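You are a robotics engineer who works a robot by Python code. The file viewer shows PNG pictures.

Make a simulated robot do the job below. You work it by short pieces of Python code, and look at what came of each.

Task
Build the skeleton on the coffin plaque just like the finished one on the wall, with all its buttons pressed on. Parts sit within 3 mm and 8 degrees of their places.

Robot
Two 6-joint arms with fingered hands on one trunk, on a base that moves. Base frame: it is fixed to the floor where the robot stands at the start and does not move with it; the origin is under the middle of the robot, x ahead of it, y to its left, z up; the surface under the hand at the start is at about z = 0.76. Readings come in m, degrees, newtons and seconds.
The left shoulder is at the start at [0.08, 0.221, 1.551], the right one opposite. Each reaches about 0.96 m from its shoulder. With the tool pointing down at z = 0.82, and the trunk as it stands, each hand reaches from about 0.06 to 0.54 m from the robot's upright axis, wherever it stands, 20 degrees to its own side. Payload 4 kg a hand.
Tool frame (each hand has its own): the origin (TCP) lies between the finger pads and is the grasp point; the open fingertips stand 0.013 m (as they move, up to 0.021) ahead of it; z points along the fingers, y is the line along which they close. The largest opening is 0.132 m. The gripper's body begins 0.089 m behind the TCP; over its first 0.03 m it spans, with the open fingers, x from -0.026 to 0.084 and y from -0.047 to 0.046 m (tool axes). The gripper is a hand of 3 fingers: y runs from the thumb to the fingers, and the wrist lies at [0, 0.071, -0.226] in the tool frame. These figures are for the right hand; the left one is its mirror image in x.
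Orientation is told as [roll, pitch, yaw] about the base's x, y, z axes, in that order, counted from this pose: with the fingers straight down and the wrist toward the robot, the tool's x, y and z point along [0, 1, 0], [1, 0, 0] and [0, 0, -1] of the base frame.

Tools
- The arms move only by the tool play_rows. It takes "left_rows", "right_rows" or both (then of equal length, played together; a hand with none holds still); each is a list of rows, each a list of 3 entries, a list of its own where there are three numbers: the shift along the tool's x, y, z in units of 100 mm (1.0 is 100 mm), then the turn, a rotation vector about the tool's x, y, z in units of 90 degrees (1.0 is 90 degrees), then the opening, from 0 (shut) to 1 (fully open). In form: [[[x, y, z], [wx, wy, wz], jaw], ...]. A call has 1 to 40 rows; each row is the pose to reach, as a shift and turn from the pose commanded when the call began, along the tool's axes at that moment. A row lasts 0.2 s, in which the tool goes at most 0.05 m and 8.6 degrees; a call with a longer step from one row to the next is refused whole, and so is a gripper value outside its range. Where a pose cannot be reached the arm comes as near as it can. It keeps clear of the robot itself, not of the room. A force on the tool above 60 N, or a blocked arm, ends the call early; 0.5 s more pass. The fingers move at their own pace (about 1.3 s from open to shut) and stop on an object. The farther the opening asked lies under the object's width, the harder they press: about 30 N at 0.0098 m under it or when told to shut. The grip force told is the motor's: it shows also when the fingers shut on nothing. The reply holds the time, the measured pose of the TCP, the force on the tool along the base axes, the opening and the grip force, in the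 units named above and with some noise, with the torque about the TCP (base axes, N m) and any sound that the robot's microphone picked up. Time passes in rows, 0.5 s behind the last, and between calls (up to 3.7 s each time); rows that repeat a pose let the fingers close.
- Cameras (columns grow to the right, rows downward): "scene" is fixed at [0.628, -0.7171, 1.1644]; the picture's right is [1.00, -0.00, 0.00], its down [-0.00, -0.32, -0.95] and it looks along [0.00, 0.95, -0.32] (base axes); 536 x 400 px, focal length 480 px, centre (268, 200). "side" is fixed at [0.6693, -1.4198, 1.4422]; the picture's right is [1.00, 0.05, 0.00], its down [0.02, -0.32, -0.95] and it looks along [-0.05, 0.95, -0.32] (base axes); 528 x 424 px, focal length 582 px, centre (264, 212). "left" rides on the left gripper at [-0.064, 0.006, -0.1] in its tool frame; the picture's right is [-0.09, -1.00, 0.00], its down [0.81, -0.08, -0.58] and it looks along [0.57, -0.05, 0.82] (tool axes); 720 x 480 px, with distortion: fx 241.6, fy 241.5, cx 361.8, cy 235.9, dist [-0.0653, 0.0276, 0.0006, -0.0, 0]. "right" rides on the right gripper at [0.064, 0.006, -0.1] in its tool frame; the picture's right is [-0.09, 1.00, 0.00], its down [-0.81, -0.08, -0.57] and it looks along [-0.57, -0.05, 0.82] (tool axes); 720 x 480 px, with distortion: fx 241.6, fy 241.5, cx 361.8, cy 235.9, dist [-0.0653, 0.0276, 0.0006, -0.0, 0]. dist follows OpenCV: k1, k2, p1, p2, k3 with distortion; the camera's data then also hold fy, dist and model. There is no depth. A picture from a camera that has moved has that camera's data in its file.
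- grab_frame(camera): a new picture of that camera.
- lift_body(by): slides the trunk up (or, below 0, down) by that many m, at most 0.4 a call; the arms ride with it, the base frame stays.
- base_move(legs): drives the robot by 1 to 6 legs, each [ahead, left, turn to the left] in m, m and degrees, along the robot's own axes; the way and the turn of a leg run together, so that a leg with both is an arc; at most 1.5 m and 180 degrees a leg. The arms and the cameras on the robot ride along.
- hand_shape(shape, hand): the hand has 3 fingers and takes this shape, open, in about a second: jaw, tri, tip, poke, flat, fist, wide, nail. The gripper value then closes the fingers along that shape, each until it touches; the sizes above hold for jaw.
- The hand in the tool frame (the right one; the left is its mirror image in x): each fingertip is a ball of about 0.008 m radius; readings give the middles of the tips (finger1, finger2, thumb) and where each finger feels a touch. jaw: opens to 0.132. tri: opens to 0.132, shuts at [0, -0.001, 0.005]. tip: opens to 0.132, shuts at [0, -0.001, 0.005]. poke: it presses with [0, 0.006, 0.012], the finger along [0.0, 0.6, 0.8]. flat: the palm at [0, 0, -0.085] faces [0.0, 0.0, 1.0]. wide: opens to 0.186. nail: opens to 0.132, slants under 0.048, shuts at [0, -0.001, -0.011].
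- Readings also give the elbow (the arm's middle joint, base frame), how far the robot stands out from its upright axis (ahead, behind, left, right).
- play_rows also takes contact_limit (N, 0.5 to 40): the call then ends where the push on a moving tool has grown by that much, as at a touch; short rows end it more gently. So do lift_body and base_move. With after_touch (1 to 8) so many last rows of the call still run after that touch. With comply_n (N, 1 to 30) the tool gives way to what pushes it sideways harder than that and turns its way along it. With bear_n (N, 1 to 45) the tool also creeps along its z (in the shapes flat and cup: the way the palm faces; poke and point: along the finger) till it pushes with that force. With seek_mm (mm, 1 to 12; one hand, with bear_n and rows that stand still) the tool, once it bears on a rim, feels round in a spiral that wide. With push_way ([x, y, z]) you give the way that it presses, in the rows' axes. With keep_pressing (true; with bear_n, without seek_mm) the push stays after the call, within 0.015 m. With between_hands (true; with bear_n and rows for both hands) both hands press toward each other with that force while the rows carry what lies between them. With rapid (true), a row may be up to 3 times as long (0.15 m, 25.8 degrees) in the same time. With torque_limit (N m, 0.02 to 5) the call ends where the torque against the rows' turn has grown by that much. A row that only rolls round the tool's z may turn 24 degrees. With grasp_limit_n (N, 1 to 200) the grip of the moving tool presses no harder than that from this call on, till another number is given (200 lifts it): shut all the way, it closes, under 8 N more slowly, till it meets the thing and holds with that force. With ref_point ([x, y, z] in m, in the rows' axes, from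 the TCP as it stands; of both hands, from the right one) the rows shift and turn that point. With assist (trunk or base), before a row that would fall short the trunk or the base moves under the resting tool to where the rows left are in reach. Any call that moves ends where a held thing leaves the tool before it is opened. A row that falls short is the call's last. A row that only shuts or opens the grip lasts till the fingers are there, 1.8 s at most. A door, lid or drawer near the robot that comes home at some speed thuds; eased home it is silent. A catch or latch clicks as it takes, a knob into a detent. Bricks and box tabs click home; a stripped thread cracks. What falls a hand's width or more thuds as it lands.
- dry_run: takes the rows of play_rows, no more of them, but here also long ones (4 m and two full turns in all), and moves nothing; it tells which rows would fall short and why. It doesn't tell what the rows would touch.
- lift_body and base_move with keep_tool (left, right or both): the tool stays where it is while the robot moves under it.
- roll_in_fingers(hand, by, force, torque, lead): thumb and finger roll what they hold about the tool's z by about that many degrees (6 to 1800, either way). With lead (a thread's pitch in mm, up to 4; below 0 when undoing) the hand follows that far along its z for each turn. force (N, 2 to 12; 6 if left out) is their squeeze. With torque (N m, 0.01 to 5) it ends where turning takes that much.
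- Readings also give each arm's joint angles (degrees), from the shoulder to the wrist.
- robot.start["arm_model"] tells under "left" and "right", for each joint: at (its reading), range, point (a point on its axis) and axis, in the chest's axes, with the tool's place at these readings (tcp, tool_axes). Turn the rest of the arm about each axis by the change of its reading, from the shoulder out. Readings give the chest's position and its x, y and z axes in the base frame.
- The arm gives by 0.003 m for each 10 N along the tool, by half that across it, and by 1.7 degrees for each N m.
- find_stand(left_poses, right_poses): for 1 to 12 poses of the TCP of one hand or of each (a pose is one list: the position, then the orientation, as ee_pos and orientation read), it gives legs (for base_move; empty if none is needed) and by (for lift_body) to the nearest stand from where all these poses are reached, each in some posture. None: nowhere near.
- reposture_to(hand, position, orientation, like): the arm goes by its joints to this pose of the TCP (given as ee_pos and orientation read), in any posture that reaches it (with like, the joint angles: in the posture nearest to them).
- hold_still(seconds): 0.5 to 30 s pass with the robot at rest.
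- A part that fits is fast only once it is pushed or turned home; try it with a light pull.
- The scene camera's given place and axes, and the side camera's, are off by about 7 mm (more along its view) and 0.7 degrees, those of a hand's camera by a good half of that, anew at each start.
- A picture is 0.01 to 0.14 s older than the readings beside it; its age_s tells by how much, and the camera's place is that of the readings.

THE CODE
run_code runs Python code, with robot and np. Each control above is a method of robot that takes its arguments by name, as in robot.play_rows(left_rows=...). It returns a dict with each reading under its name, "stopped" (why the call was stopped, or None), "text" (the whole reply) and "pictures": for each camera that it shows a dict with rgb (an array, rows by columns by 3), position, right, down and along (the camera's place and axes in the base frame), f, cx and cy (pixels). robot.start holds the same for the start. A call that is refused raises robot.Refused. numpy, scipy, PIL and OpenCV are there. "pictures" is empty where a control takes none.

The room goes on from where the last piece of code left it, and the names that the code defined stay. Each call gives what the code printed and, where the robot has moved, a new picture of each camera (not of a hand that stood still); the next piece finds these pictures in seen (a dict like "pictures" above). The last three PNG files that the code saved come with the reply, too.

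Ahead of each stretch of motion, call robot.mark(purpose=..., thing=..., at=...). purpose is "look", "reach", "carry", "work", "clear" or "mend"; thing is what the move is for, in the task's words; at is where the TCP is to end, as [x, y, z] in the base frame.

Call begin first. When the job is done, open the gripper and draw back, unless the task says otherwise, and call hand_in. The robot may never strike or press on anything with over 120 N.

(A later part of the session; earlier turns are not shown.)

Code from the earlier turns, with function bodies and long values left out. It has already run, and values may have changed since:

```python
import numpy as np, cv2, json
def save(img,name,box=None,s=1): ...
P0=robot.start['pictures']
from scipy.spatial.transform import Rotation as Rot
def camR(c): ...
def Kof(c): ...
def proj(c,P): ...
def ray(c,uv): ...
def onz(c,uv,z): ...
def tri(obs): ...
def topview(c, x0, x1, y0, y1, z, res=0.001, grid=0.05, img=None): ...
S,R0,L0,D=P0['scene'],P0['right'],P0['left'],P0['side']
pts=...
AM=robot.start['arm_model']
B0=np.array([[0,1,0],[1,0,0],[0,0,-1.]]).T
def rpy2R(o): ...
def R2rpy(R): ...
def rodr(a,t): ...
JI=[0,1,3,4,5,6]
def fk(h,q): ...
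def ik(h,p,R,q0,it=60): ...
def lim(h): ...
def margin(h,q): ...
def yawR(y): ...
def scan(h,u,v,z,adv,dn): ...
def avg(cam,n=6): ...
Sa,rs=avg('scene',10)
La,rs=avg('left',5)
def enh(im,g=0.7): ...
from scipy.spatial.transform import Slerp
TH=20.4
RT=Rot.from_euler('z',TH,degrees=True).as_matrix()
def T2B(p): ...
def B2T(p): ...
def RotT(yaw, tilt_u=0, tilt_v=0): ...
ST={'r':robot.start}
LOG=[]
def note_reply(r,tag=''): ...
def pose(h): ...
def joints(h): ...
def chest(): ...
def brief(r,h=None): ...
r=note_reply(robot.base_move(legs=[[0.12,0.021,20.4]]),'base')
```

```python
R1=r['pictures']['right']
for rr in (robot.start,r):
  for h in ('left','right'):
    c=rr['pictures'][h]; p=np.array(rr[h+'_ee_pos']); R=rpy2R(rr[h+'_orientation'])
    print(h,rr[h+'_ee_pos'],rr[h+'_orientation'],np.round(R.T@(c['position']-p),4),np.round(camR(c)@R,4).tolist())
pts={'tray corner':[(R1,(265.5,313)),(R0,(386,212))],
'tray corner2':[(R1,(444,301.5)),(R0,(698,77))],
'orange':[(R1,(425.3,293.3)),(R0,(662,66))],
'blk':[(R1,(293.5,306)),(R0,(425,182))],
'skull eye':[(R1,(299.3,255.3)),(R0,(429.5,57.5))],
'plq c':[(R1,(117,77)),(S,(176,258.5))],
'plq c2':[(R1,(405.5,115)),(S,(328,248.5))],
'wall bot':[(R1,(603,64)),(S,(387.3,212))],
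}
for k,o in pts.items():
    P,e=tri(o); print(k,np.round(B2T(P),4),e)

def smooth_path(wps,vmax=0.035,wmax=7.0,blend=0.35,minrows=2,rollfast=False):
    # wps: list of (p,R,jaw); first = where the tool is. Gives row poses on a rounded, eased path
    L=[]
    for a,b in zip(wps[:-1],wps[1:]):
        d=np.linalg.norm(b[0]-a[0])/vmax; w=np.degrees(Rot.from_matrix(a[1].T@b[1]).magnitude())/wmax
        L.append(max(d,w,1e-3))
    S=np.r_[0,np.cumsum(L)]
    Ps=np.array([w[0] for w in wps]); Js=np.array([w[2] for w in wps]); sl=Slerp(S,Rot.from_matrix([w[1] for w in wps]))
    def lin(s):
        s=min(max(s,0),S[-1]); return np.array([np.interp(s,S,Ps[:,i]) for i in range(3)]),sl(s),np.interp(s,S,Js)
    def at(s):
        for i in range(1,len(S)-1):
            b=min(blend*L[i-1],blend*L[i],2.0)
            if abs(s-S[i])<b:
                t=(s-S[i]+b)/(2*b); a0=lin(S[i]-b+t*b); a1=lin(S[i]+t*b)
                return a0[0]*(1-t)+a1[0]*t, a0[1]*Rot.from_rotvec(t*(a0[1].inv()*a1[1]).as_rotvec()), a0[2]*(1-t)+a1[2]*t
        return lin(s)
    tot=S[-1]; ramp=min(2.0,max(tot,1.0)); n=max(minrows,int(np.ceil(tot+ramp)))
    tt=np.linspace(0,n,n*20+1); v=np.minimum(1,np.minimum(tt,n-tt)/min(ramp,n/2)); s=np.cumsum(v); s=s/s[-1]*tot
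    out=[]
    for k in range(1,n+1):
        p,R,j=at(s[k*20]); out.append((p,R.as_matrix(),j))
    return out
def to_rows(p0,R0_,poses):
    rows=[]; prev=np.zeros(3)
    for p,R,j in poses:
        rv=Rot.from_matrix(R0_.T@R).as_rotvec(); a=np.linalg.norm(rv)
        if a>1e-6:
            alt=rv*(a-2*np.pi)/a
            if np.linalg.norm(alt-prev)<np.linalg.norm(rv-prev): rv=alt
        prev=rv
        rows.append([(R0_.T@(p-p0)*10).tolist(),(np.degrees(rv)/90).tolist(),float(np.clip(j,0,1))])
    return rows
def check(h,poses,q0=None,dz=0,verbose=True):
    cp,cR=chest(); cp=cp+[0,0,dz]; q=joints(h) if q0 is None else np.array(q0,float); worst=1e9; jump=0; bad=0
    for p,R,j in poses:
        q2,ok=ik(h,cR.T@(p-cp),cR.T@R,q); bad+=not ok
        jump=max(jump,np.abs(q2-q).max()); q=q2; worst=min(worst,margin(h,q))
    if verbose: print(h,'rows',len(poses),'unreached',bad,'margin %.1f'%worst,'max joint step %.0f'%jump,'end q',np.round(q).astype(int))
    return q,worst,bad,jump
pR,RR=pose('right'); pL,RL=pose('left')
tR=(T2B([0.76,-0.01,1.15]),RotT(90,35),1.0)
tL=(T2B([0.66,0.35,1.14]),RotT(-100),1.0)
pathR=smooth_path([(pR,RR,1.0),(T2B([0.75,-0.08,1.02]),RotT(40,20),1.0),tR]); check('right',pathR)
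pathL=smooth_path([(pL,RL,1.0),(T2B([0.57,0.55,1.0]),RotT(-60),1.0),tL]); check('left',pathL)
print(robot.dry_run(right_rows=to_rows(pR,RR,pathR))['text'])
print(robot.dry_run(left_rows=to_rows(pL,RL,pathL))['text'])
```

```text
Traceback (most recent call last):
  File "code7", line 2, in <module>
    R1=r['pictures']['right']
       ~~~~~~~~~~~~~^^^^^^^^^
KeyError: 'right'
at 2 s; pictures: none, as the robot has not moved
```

```python
R1=seen['right']
for rr,cc in ((robot.start,P0),(r,seen)):
  for h in ('left','right'):
    c=cc[h]; p=np.array(rr[h+'_ee_pos']); R=rpy2R(rr[h+'_orientation'])
    print(h,rr[h+'_ee_pos'],rr[h+'_orientation'],np.round(R.T@(c['position']-p),4),np.round(camR(c)@R,4).tolist())
pts={'tray corner':[(R1,(265.5,313)),(R0,(386,212))],
'tray corner2':[(R1,(444,301.5)),(R0,(698,77))],
'orange':[(R1,(425.3,293.3)),(R0,(662,66))],
'blk':[(R1,(293.5,306)),(R0,(425,182))],
'skull eye':[(R1,(299.3,255.3)),(R0,(429.5,57.5))],
'plq c':[(R1,(117,77)),(S,(176,258.5))],
'plq c2':[(R1,(405.5,115)),(S,(328,248.5))],
'wall bot':[(R1,(603,64)),(S,(387.3,212))],
}
for k,o in pts.items():
    P,e=tri(o); print(k,np.round(B2T(P),4),e)

def smooth_path(wps,vmax=0.035,wmax=7.0,blend=0.35,minrows=2):
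    # wps: list of (p,R,jaw); first = where the tool is. Gives row poses on a rounded, eased path
    L=[]
    for a,b in zip(wps[:-1],wps[1:]):
        d=np.linalg.norm(b[0]-a[0])/vmax; w=np.degrees(Rot.from_matrix(a[1].T@b[1]).magnitude())/wmax
        L.append(max(d,w,1e-3))
    S=np.r_[0,np.cumsum(L)]
    Ps=np.array([w[0] for w in wps]); Js=np.array([w[2] for w in wps]); sl=Slerp(S,Rot.from_matrix([w[1] for w in wps]))
    def lin(s):
        s=min(max(s,0),S[-1]); return np.array([np.interp(s,S,Ps[:,i]) for i in range(3)]),sl(s),np.interp(s,S,Js)
    def at(s):
        for i in range(1,len(S)-1):
            b=min(blend*L[i-1],blend*L[i],2.0)
            if abs(s-S[i])<b:
                t=(s-S[i]+b)/(2*b); a0=lin(S[i]-b+t*b); a1=lin(S[i]+t*b)
                return a0[0]*(1-t)+a1[0]*t, a0[1]*Rot.from_rotvec(t*(a0[1].inv()*a1[1]).as_rotvec()), a0[2]*(1-t)+a1[2]*t
        return lin(s)
    tot=S[-1]; ramp=min(2.0,max(tot,1.0)); n=max(minrows,int(np.ceil(tot+ramp)))
    tt=np.linspace(0,n,n*20+1); v=np.minimum(1,np.minimum(tt,n-tt)/min(ramp,n/2)); s=np.cumsum(v); s=s/s[-1]*tot
    out=[]
    for k in range(1,n+1):
        p,R,j=at(s[k*20]); out.append((p,R.as_matrix(),j))
    return out
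def to_rows(p0,R0_,poses):
    rows=[]; prev=np.zeros(3)
    for p,R,j in poses:
        rv=Rot.from_matrix(R0_.T@R).as_rotvec(); a=np.linalg.norm(rv)
        if a>1e-6:
            alt=rv*(a-2*np.pi)/a
            if np.linalg.norm(alt-prev)<np.linalg.norm(rv-prev): rv=alt
        prev=rv
        rows.append([(R0_.T@(p-p0)*10).tolist(),(np.degrees(rv)/90).tolist(),float(np.clip(j,0,1))])
    return rows
def check(h,poses,q0=None,dz=0,verbose=True):
    cp,cR=chest(); cp=cp+[0,0,dz]; q=joints(h) if q0 is None else np.array(q0,float); worst=1e9; jump=0; bad=0
    for p,R,j in poses:
        q2,ok=ik(h,cR.T@(p-cp),cR.T@R,q); bad+=not ok
        jump=max(jump,np.abs(q2-q).max()); q=q2; worst=min(worst,margin(h,q))
    if verbose: print(h,'rows',len(poses),'unreached',bad,'margin %.1f'%worst,'max joint step %.0f'%jump,'end q',np.round(q).astype(int))
    return q,worst,bad,jump
pR,RR=pose('right'); pL,RL=pose('left')
tR=(T2B([0.76,-0.01,1.15]),RotT(90,35),1.0)
tL=(T2B([0.66,0.35,1.14]),RotT(-100),1.0)
pathR=smooth_path([(pR,RR,1.0),(T2B([0.75,-0.08,1.02]),RotT(40,20),1.0),tR]); check('right',pathR)
pathL=smooth_path([(pL,RL,1.0),(T2B([0.57,0.55,1.0]),RotT(-60),1.0),tL]); check('left',pathL)
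print(robot.dry_run(right_rows=to_rows(pR,RR,pathR))['text'])
print(robot.dry_run(left_rows=to_rows(pL,RL,pathL))['text'])
```

```text
left [0.37, 0.6868, 0.965] [-0.2, 0.1, -0.1] [-0.0632  0.0049 -0.1022] [[-0.0953, -0.9954, 0.0003], [0.8127, -0.078, -0.5775], [0.5749, -0.0549, 0.8164]]
right [0.6194, -0.1337, 0.9655] [0.0, 0.1, -0.1] [ 0.0645  0.0069 -0.1009] [[-0.0919, 0.9958, -0.0], [-0.8137, -0.0751, -0.5763], [-0.5738, -0.0529, 0.8173]]
left [0.2193, 0.8153, 0.9645] [-0.2, 0.2, 20.6] [-0.0648  0.0059 -0.1002] [[-0.0919, -0.9957, 0.0007], [0.8135, -0.0756, -0.5766], [0.5742, -0.0526, 0.817]]
right [0.7429, 0.1365, 0.9666] [-0.2, 0.2, 20.7] [ 0.0632  0.0044 -0.0989] [[-0.0949, 0.9955, 0.0012], [-0.8143, -0.0771, -0.5753], [-0.5726, -0.0555, 0.8179]]
tray corner [ 0.5195 -0.4502  0.767 ] [array([0.2, 0.2]), array([-0.4, -0.2])]
tray corner2 [ 0.8691 -0.4412  0.769 ] [array([0.1, 0.1]), array([-0.4,  0. ])]
orange [ 0.8316 -0.4102  0.7741] [array([0.6, 0.7]), array([-2.2, -0.2])]
blk [ 0.5833 -0.4293  0.7696] [array([0.2, 0.2]), array([-0.3, -0.1])]
skull eye [ 0.6276 -0.3019  0.7745] [array([0.3, 0.2]), array([-0.6, -0.2])]
plq c [ 0.4738 -0.0457  0.7611] [array([-10.6,  -3.1]), array([3. , 2.4])]
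plq c2 [ 0.7783 -0.1088  0.768 ] [array([-12.5,  -5. ]), array([ 7.3, -1.2])]
wall bot [ 0.9311 -0.0768  0.8221] [array([-20.2,  -3.3]), array([ 5.3, -3.8])]
right rows 16 unreached 0 margin -5.1 max joint step 8 end q [ -33   24   92  -54 -105  -63]
left rows 19 unreached 0 margin 8.0 max joint step 6 end q [   7   17  107  -40 -106 -125]
right hand would fall short: row 2, 3, 4, 5, 6, 7, 8, 9, 10, 11, 12, 13, 14, 15, 16 (row 2: joint 5 at its end (1 is at the shoulder); short by 0.01 m and 5.0 degrees; another posture of the arm reaches the last pose; with assist the robot looks for a place from which the rows are in reach)
right fingertips at the last pose, as now bent (base frame): [[0.681, 0.319, 1.14], [0.7, 0.326, 1.154], [0.742, 0.183, 1.148]]
every row is in reach
left fingertips at the last pose, as now bent (base frame): [[0.496, 0.48, 1.137], [0.52, 0.484, 1.137], [0.481, 0.629, 1.139]]
at 2 s; pictures: scene, side
```

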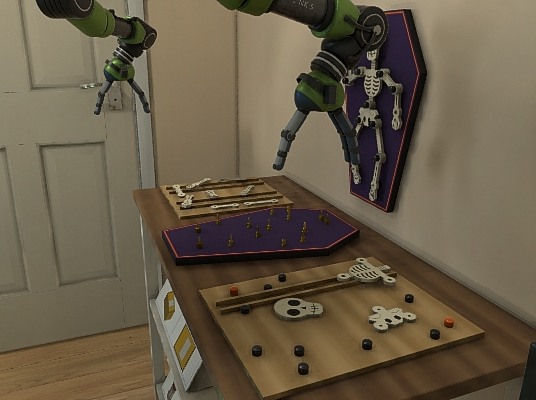

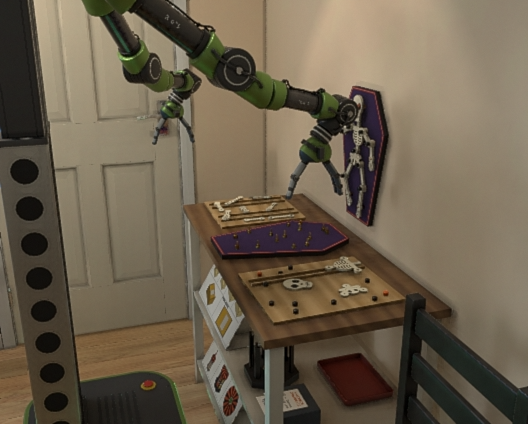

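```python
def jwps(h,qs,jaws,n=8,dz=0):
    cp,cR=chest(); cp=cp+[0,0,dz]; out=[]
    for (a,b,ja,jb) in zip(qs[:-1],qs[1:],jaws[:-1],jaws[1:]):
        for t in np.linspace(0,1,n+1)[(1 if out else 0):]:
            p,R,_,_=fk(h,np.array(a)*(1-t)+np.array(b)*t); out.append((cp+cR@p,cR@R,ja*(1-t)+jb*t))
    return out
qe,_,_,_=check('right',pathR)
w=jwps('right',[joints('right'),qe],[1,1]); w[0]=(pR,RR,1.0); w[-1]=tR
for x in w: print(np.round(B2T(x[0]),3),np.round(R2rpy(RT.T@x[1])))
pathR=smooth_path(w,wmax=5.8); check('right',pathR)
def pad(a,b):
    n=max(len(a),len(b)); return a+[a[-1]]*(n-len(a)), b+[b[-1]]*(n-len(b))
rowsR,rowsL=pad(to_rows(pR,RR,pathR),to_rows(pL,RL,pathL))
print(robot.dry_run(right_rows=rowsR,left_rows=rowsL)['text'])
```

```text
right rows 16 unreached 0 margin -5.1 max joint step 8 end q [ -33   24   92  -54 -105  -63]
[ 0.744 -0.131  0.967] [-0.  0.  0.]
[ 0.762 -0.114  0.977] [-2. -7. 12.]
[ 0.778 -0.095  0.99 ] [ -5. -12.  24.]
[ 0.789 -0.075  1.008] [-10. -15.  37.]
[ 0.794 -0.056  1.031] [-16. -16.  50.]
[ 0.793 -0.039  1.057] [-22. -15.  62.]
[ 0.787 -0.025  1.085] [-27. -11.  73.]
[ 0.776 -0.015  1.117] [-32.  -6.  82.]
[ 0.76 -0.01  1.15] [-35.  -0.  90.]
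right rows 19 unreached 0 margin 0.6 max joint step 5 end q [ -33   24   92  -54 -105  -63]
every row is in reach
left fingertips at the last pose, as now bent (base frame): [[0.496, 0.48, 1.137], [0.52, 0.484, 1.137], [0.481, 0.629, 1.139]]
right fingertips at the last pose, as now bent (base frame): [[0.681, 0.319, 1.14], [0.7, 0.326, 1.154], [0.742, 0.183, 1.148]]
at 2 s; pictures: scene, side
```

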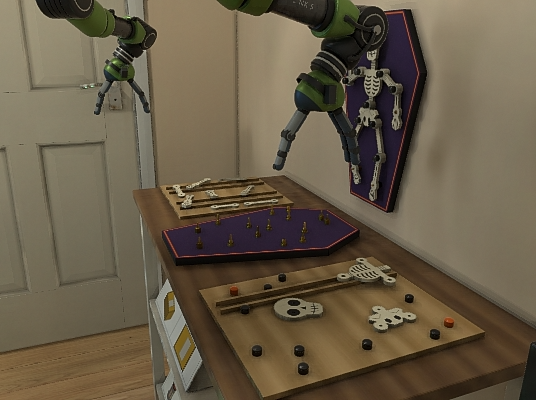

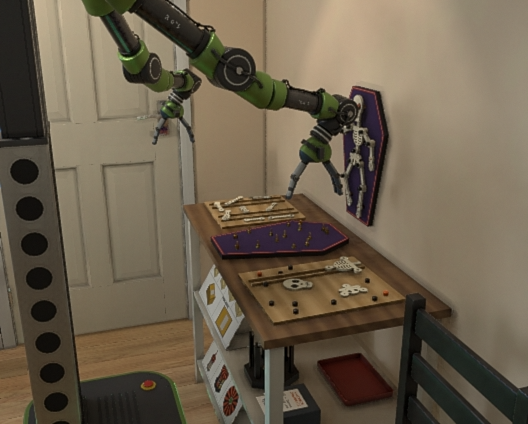

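```python
robot.mark(purpose='look',thing='finished skeleton on the wall',at=tR[0].tolist())
r=note_reply(robot.play_rows(right_rows=rowsR,left_rows=rowsL),'wall look')
brief(r); print(r['pictures'].keys())
W1,_=avg('right',4)
save(enh(W1['rgb'],0.8),'a.png',(230,0,500,400),3)
```

```text
left T [0.6548 0.3483 1.1432] rpyT [ -0.2  -0.1 -99.9] F [0.1, 0.6, -0.4] op 0.1319 grip 0.0 q [   7   16  109  -40 -107 -126]
right T [ 0.7583 -0.0126  1.1515] rpyT [-35.1  -0.1  89.7] F [0.0, -0.3, -0.2] op 0.1319 grip 0.1 q [ -33   23   93  -54 -105  -64]
t 7.2 stopped: None
dict_keys([])
at 7 s; pictures: scene, right, left, side, a.png
```

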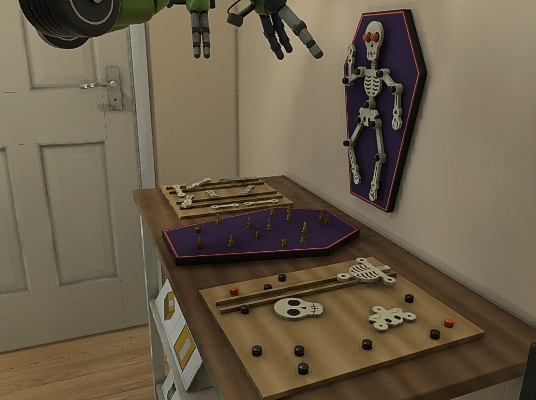

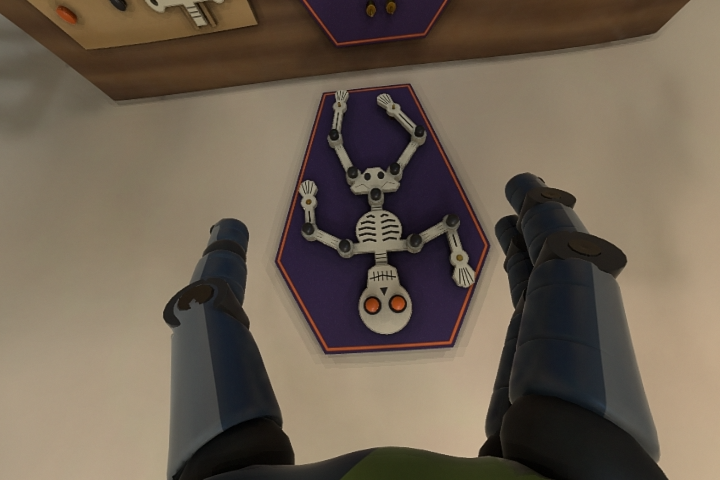

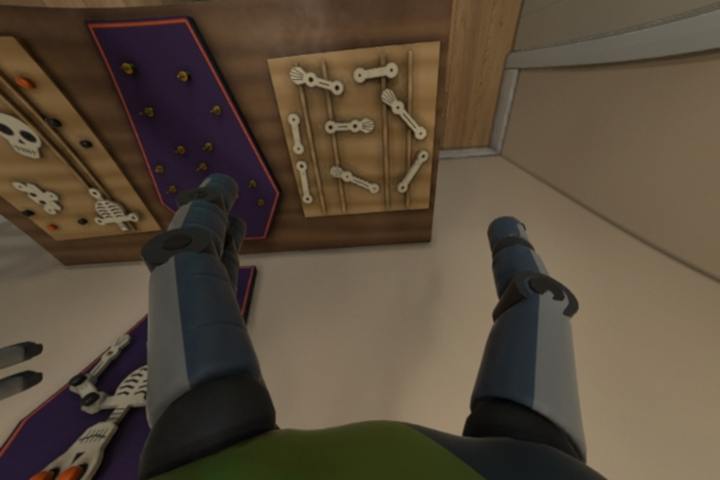

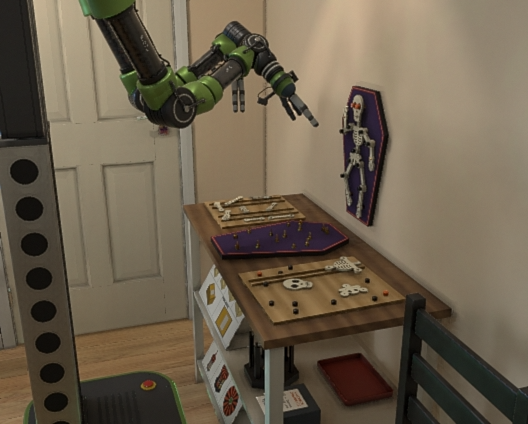

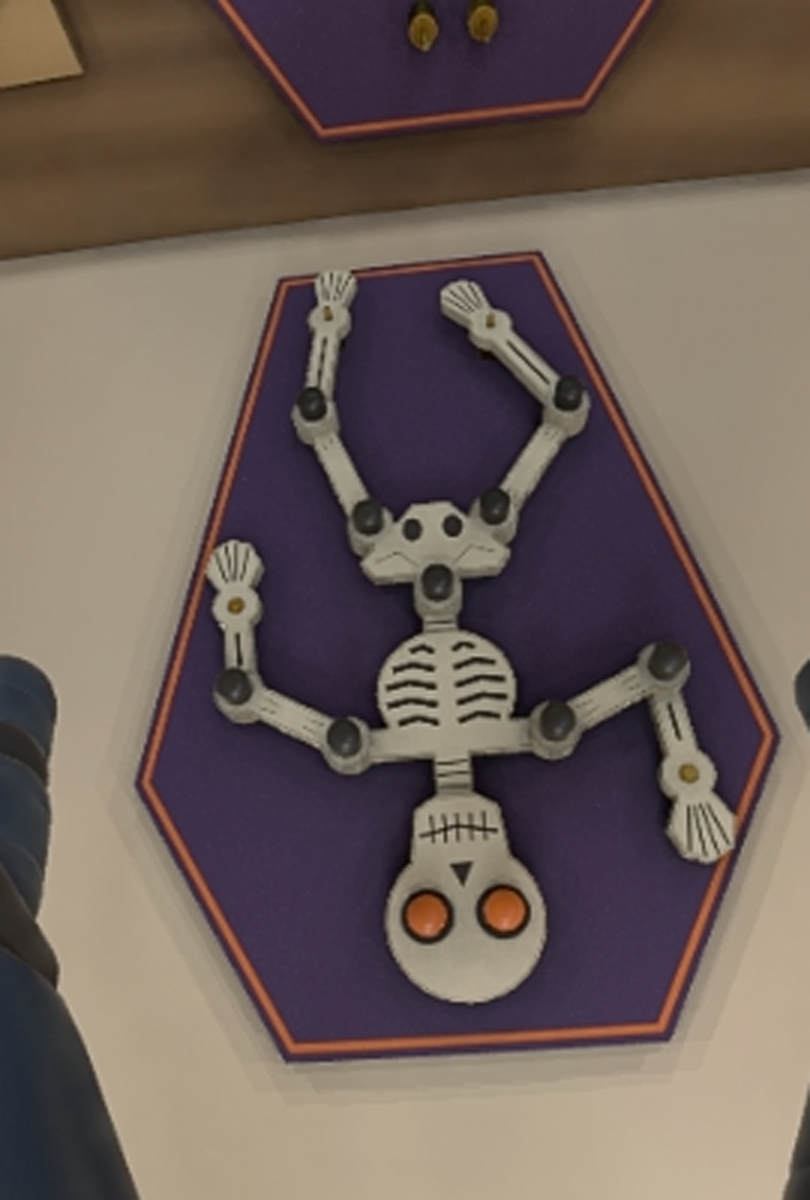

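```python
LOG.clear()
def snap(h,tag='',n=3):
    c,_=avg(h,n); r=ST['r']
    LOG.append(dict(h=h,tag=tag,cam=c,p=np.array(r[h+'_ee_pos']),R=rpy2R(r[h+'_orientation']),op=r[h+'_opening'],tips=r[h+'_fingertips'],t=r['t']))
    return c
W1=snap('right','wall1'); L1=snap('left','tray1')
robot.mark(purpose='reach',thing='skeleton parts on the trays',at=(tR[0]-[0,0,0.22]).tolist())
r=note_reply(robot.lift_body(by=-0.22)); brief(r)
W2=snap('right','wall2',4); L2=snap('left','tray2',4)
save(enh(W2['rgb'],0.8)[::-1,::-1],'a.png',(190,30,500,330),4)
save(topview(L2,0.33,0.82,0.32,0.78,0.775,0.0005),'b.png')
```

```text
left T [0.656  0.3483 0.9239] rpyT [ -0.2  -0.1 -99.9] F [-0.4, 0.0, 0.0] op 0.1319 grip 0.0 q [   7   17  109  -40 -107 -126]
right T [ 0.7572 -0.0114  0.9326] rpyT [-35.1  -0.1  89.7] F [-0.4, -0.8, 0.7] op 0.1319 grip 0.1 q [ -33   23   92  -54 -105  -64]
t 10.2 stopped: None
at 10 s; pictures: scene, right, left, side, a.png, b.png
```

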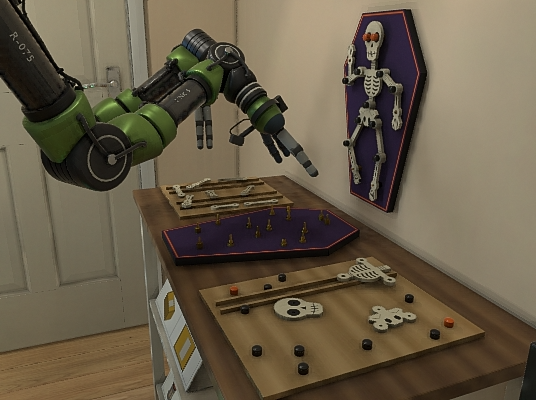

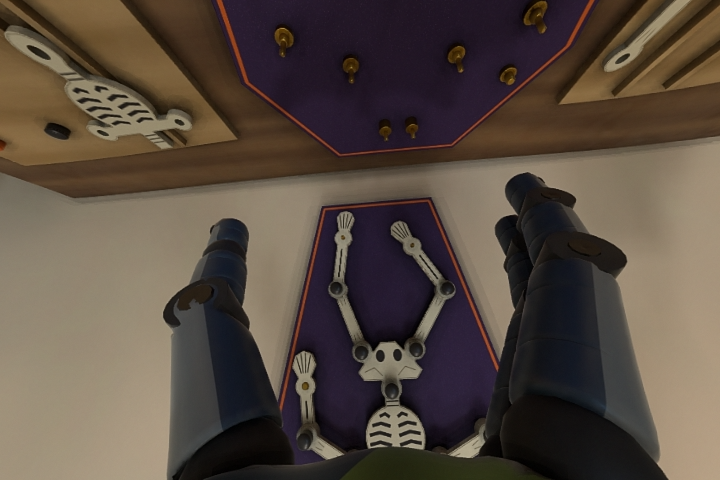

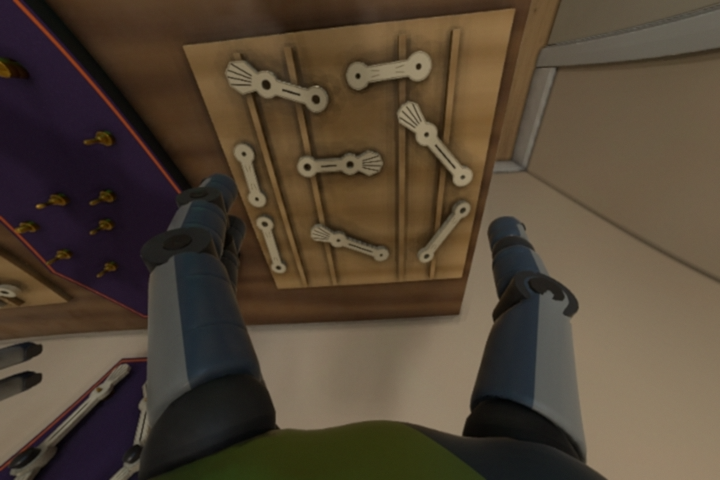

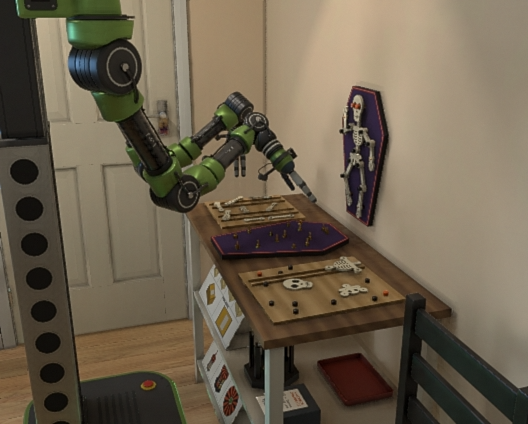

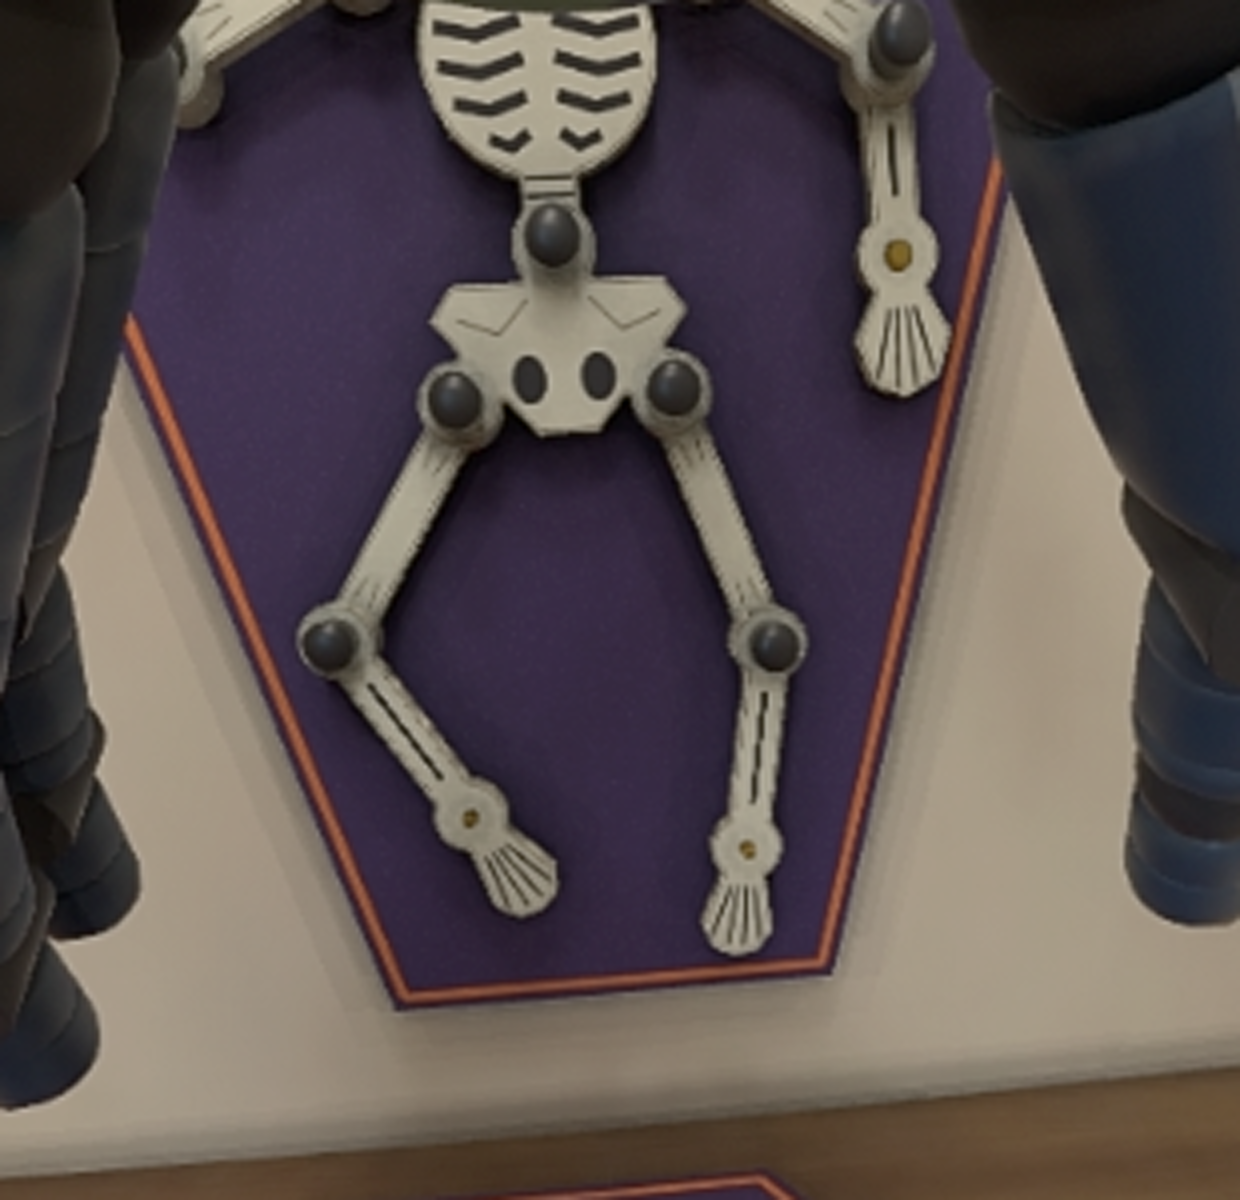

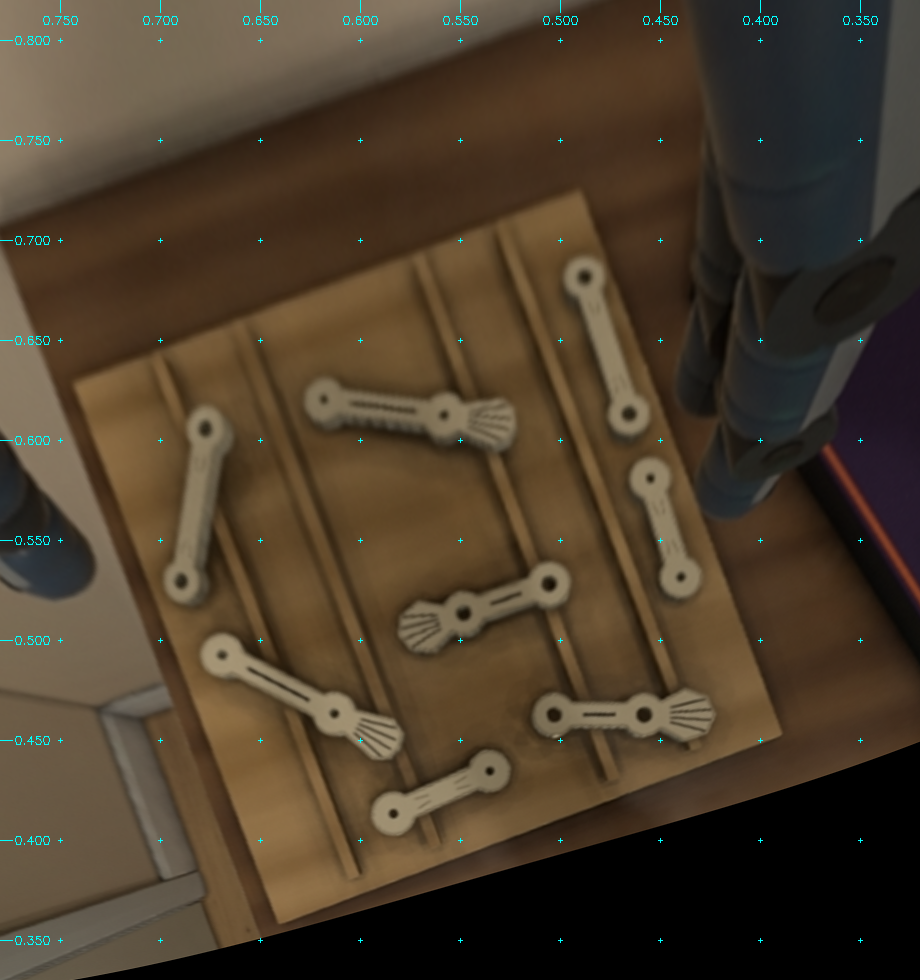

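```python
save(enh(W2['rgb'],0.65)[::-1,::-1],'a.png',(150,320,470,480),5)
save(enh(W1['rgb'],0.8)[::-1,::-1],'b.png',(220,125,450,400),5)
save(enh(L2['rgb'],0.8),'c.png',(200,20,500,300),4.5)
```

```text
at 10 s; pictures: a.png, b.png, c.png
```

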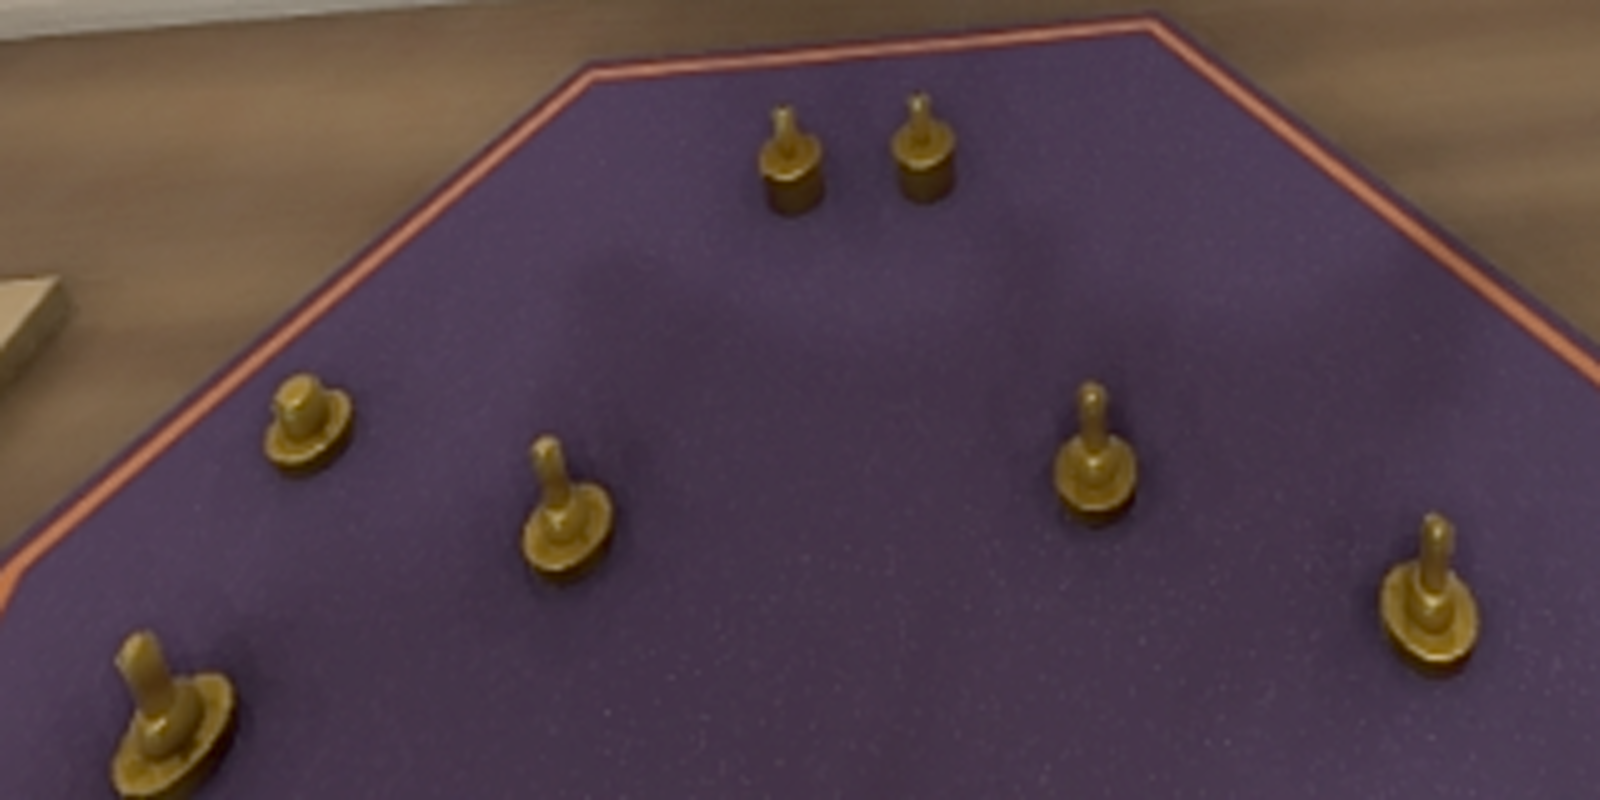

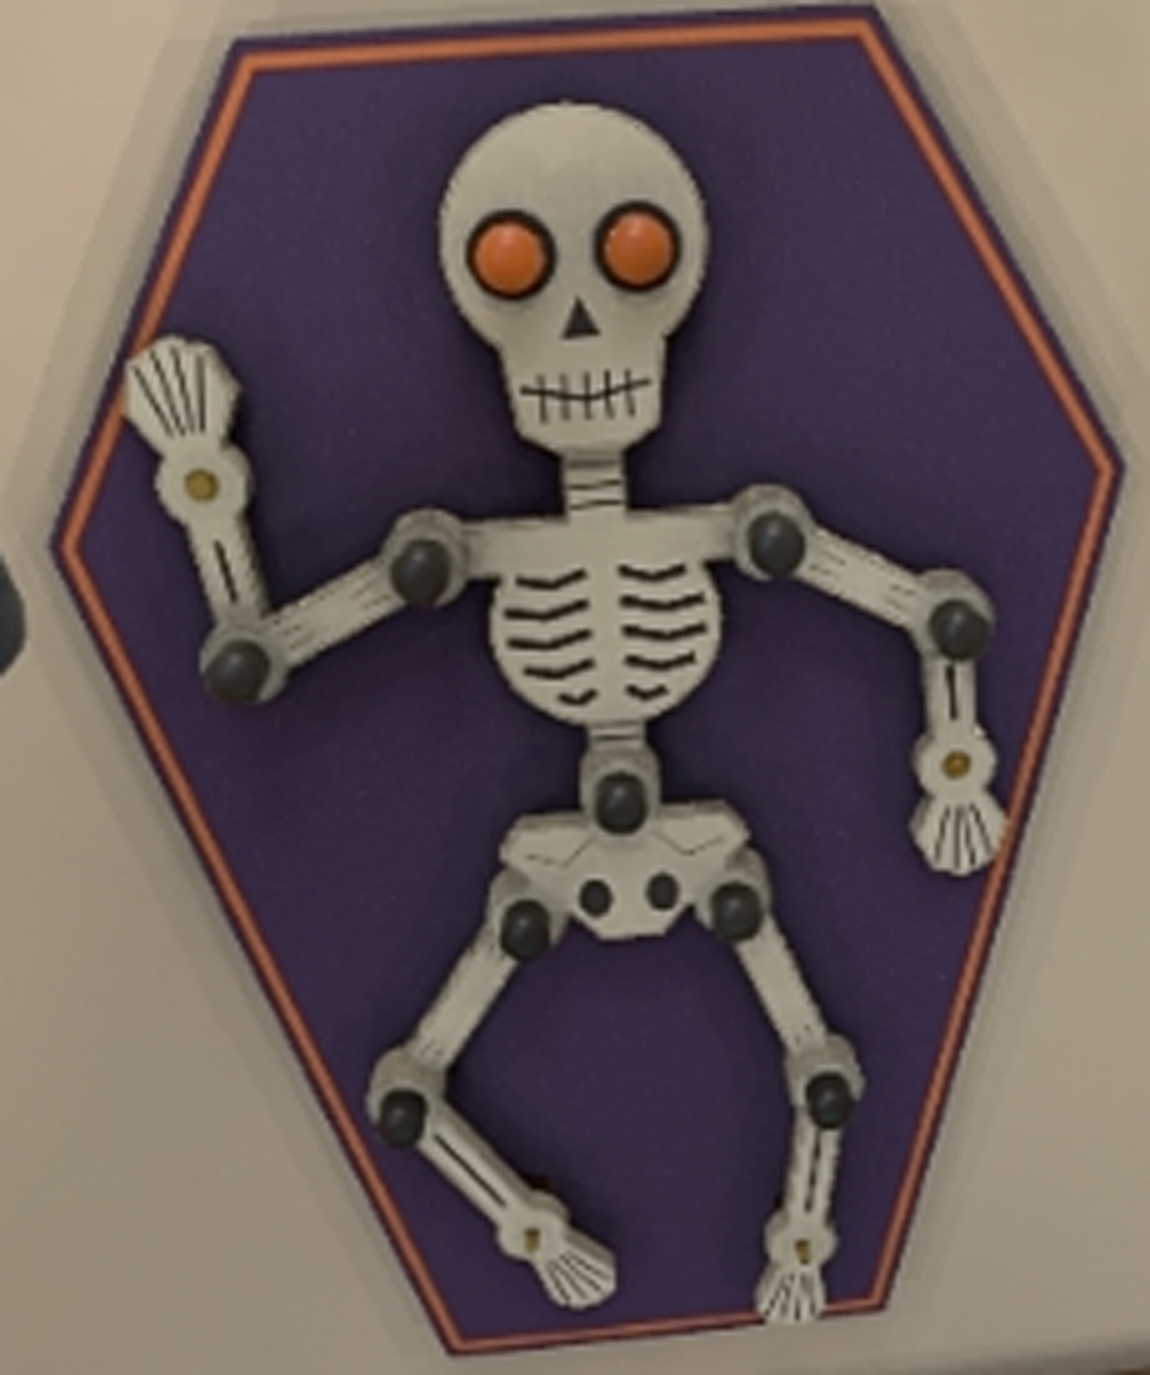

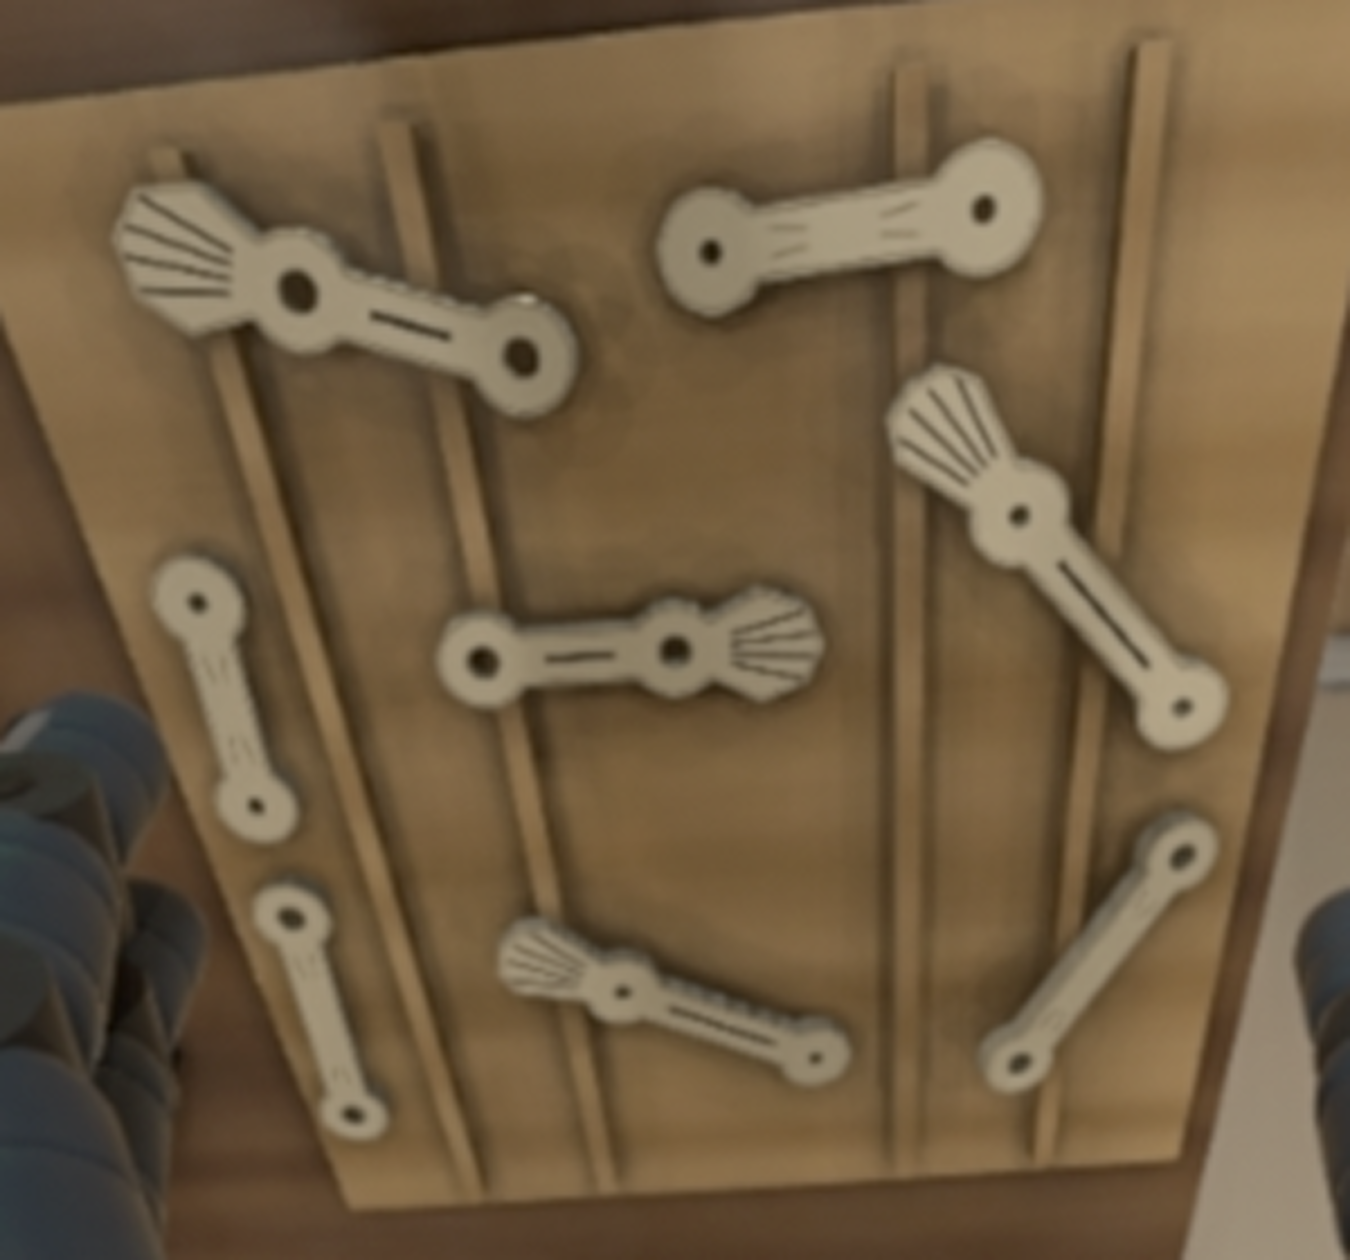

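```python
robot.mark(purpose='reach',thing='ribcage',at=T2B([0.79,-0.22,0.86]).tolist())
r=note_reply(robot.hand_shape(shape='nail',hand='right')); print(r['text'])
```

```text
t: 11.1
left_ee_pos: [0.4925, 0.5553, 0.9218]
left_orientation: [-0.2, -0.1, -79.5]
left_contact_force: [0.6, 0.1, -0.6]
left_ft_torque: [0.02, 0.04, -0.04]
left_opening: 0.1319
left_grasp_force: 0.0
left_shape: jaw
left_fingertips: [[-0.0123, 0.074, 0.0055], [0.0119, 0.0739, 0.0054], [-0.0001, -0.0756, 0.0035]]
left_joint angles: [7.4, 16.5, 0.0, 108.8, -39.8, -106.6, -125.6]
left_elbow: [0.2356, 0.3411, 0.9854]
right_ee_pos: [0.7144, 0.2522, 0.9301]
right_orientation: [-34.9, -0.1, 110.2]
right_contact_force: [0.7, 0.1, 0.1]
right_ft_torque: [0.01, -0.02, -0.02]
right_opening: 0.1319
right_grasp_force: 0.0
right_shape: nail
right_fingertips: [[0.0122, 0.0738, 0.0049], [-0.0121, 0.0741, 0.0048], [-0.0002, -0.0746, 0.0038]]
right_joint angles: [-33.2, 23.3, 0.0, 92.5, -53.8, -105.1, -63.4]
right_elbow: [0.3772, 0.0085, 1.0015]
trunk travel left (down, up): [-0.584, 0.256]
robot x, y, heading: [0.1143, 0.0397, 20.6]
stands out: [0.662, 0.29, 0.435, 0.319]
chest position: [0.1166, 0.0429, 1.3311]
chest axes: [[0.9364, 0.3508, -0.0026], [-0.3508, 0.9364, -0.0009], [0.0021, 0.0017, 1.0]]
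at 11 s; pictures: scene, side
```

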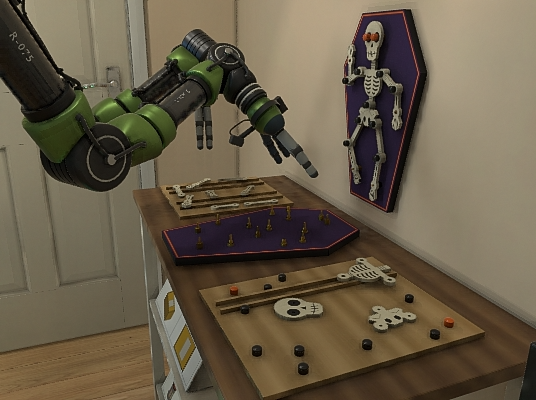

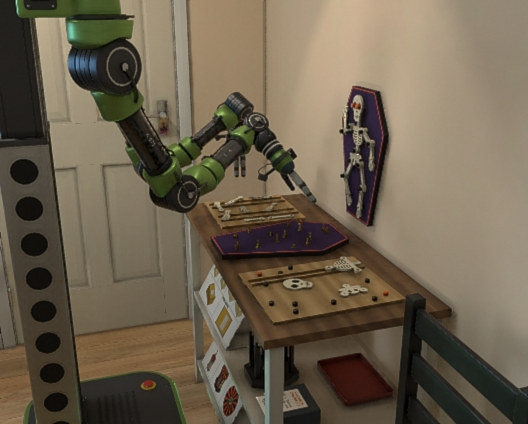

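```python
c,_=avg('right',4); print(c['position'],W2['position'],c['along'],W2['along'])
c2,_=avg('left',4); print(c2['position'],L2['position'],c2['along'],L2['along'])
def shift(a,b,box):
    x0,y0,x1,y1=box
    A=cv2.cvtColor(a['rgb'],cv2.COLOR_RGB2GRAY)[y0:y1,x0:x1].astype(np.float32); B=cv2.cvtColor(b['rgb'],cv2.COLOR_RGB2GRAY)[y0:y1,x0:x1].astype(np.float32)
    M=np.eye(2,3,dtype=np.float32); cv2.findTransformECC(A,B,M,cv2.MOTION_TRANSLATION); return M[:,2]
print(shift(W2,c,(260,0,480,160)),shift(L2,c2,(240,40,480,280)))
for e in LOG:
    print(e['tag'],np.round(e['R'].T@(e['cam']['position']-e['p']),4))
print(AM['right']['tcp'])
for h,cc in (('right',c),('left',c2)):
    cp,cR=chest(); p,R,_,_=fk(h,joints(h)); print(h,cp+cR@p,pose(h)[0],cc['position']-pose(h)[1]@np.array([0.064 if h=='right' else -0.064,0.006,-0.1]))
```

```text
[0.6085 0.2187 0.9767] [0.6102 0.2202 0.9773] [ 0.899   0.2746 -0.3412] [ 0.8993  0.2744 -0.3403]
[0.4299 0.538  1.0228] [0.4306 0.5384 1.0238] [ 0.5505  0.154  -0.8205] [ 0.5515  0.1557 -0.8195]
[0.9188128 1.1191545] [0.16474423 0.6880724 ]
wall1 [ 0.0653  0.0068 -0.0998]
tray1 [-0.064   0.0061 -0.0996]
wall2 [ 0.0631  0.0046 -0.099 ]
tray2 [-0.0652  0.0051 -0.0997]
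[0.615, -0.1362, -0.5813]
right [0.71226594 0.2487528  0.93235931] [0.7144 0.2522 0.9301] [0.71350115 0.25102411 0.93129175]
left [0.48994362 0.55172176 0.92388398] [0.4925 0.5553 0.9218] [0.49142318 0.55532692 0.92256689]
at 11 s; pictures: none, as the robot has not moved
```

```python
for a,b,uv,z in ((W2,c,[(350,66),(456,55),(385,129)],0.785),(L2,c2,[(266,85),(350,165),(432,138)],0.775)):
    P=onz(a,uv,z); print(np.round(proj(b,P)-np.array(uv),2).tolist())
    for u in uv: print('   meas',shift(a,b,(u[0]-20,u[1]-20,u[0]+20,u[1]+20)))
W3=snap('right','wall3',4); L3=snap('left','tray3',4)
```

```text
[[1.41, 3.21], [0.43, 3.47], [0.8, 2.07]]
   meas [0.8217839 1.483547 ]
   meas [0.9894248 1.5009835]
   meas [0.7677154 1.0542146]
[[0.12, 1.9], [0.32, 1.51], [0.38, 1.32]]
   meas [0.12305287 0.7153479 ]
   meas [0.15336794 0.6838869 ]
   meas [0.22580263 0.7565927 ]
at 11 s; pictures: none, as the robot has not moved
```

```python
prev=None
for i in range(4):
    r=note_reply(robot.hold_still(seconds=0.5)); c,_=avg('right',3)
    print(r['t'],r['right_ee_pos'],r['right_orientation'],c['position'],c['along'],r['chest position'],r['right_joint angles'], shift(W3,c,(260,0,480,160)))
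```

```text
11.6 [0.7144, 0.2522, 0.9299] [-34.9, -0.1, 110.2] [0.6085 0.2188 0.9765] [ 0.899   0.2745 -0.3413] [0.1166, 0.0429, 1.3311] [-33.2, 23.3, 0.0, 92.5, -53.8, -105.1, -63.4] [-0.05981953  0.10399172]
12.2 [0.7144, 0.2523, 0.9299] [-34.9, -0.1, 110.2] [0.6085 0.2188 0.9765] [ 0.899   0.2746 -0.3413] [0.1166, 0.0429, 1.3311] [-33.2, 23.3, 0.0, 92.4, -53.8, -105.1, -63.4] [-0.06069038  0.11848059]
12.7 [0.7144, 0.2522, 0.9298] [-34.9, -0.1, 110.2] [0.6086 0.2188 0.9765] [ 0.899   0.2746 -0.3413] [0.1166, 0.0429, 1.3311] [-33.2, 23.3, 0.0, 92.4, -53.8, -105.1, -63.4] [-0.04896199  0.16476944]
13.2 [0.7144, 0.2522, 0.9298] [-34.9, -0.1, 110.2] [0.6086 0.2188 0.9764] [ 0.899   0.2745 -0.3413] [0.1166, 0.0429, 1.3311] [-33.2, 23.3, 0.0, 92.4, -53.8, -105.1, -63.4] [-0.05318852  0.16932712]
at 13 s; pictures: scene, side
```

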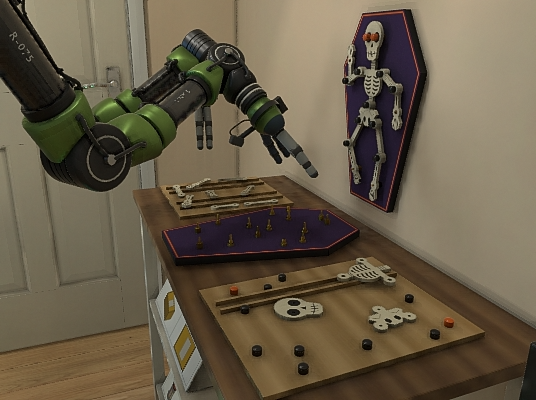

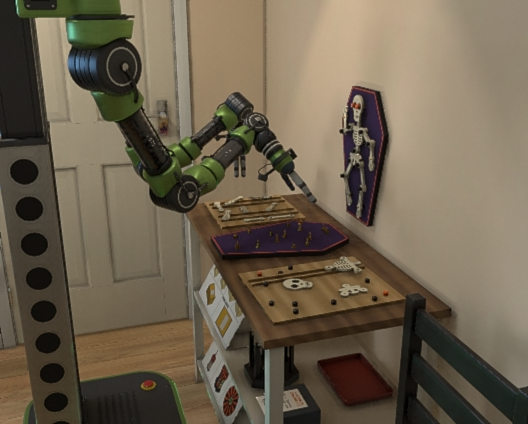

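```python
W4=snap('right','wall4',4); L4=snap('left','tray4',4)
JAW={'left':1.0,'right':1.0}
CMD={}
def go(h,wps,vmax=0.035,wmax=7.0,hold=0,start=None,dry=False,quiet=False,**kw):
    # wps: list of (p,R,jaw) in the base frame, jaw None = keep
    p0,R0_=start if start is not None else pose(h)
    w=[(p0,R0_,JAW[h])]
    for p,R,j in wps: w.append((np.asarray(p,float),R,w[-1][2] if j is None else j))
    path=smooth_path(w,vmax,wmax)+[w[-1]]*hold
    q,m,bad,jump=check(h,path,verbose=not quiet)
    rows=to_rows(p0,R0_,path)
    if dry: print(robot.dry_run(**{h+'_rows':rows[:40]})['text'].split('\n')[0]); return q
    assert len(rows)<=40, len(rows)
    assert m>-1 and bad==0,(m,bad)
    r=note_reply(robot.play_rows(**{h+'_rows':rows},**kw)); JAW[h]=w[-1][2]; CMD[h]=(w[-1][0],w[-1][1])
    if not quiet: brief(r,h)
    return r
r=go('right',[(T2B([0.69,-0.07,0.89]),RotT(90),1.0)],wmax=6,hold=1)
V1=snap('right','over plaque',4)
save(enh(V1['rgb'],0.8)[::-1,::-1],'a.png',(60,200,660,480),2.5)
```

```text
right rows 9 unreached 0 margin -8.0 max joint step 4 end q [ -24   28   85  -44 -123  -87]
Traceback (most recent call last):
  File "code17", line 19, in <module>
    r=go('right',[(T2B([0.69,-0.07,0.89]),RotT(90),1.0)],wmax=6,hold=1)
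  File "code17", line 15, in go
    assert m>-1 and bad==0,(m,bad)
           ^^^^^^^^^^^^^^^
AssertionError: (np.float64(-8.003467414905302), 0)
at 13 s; pictures: none, as the robot has not moved
```

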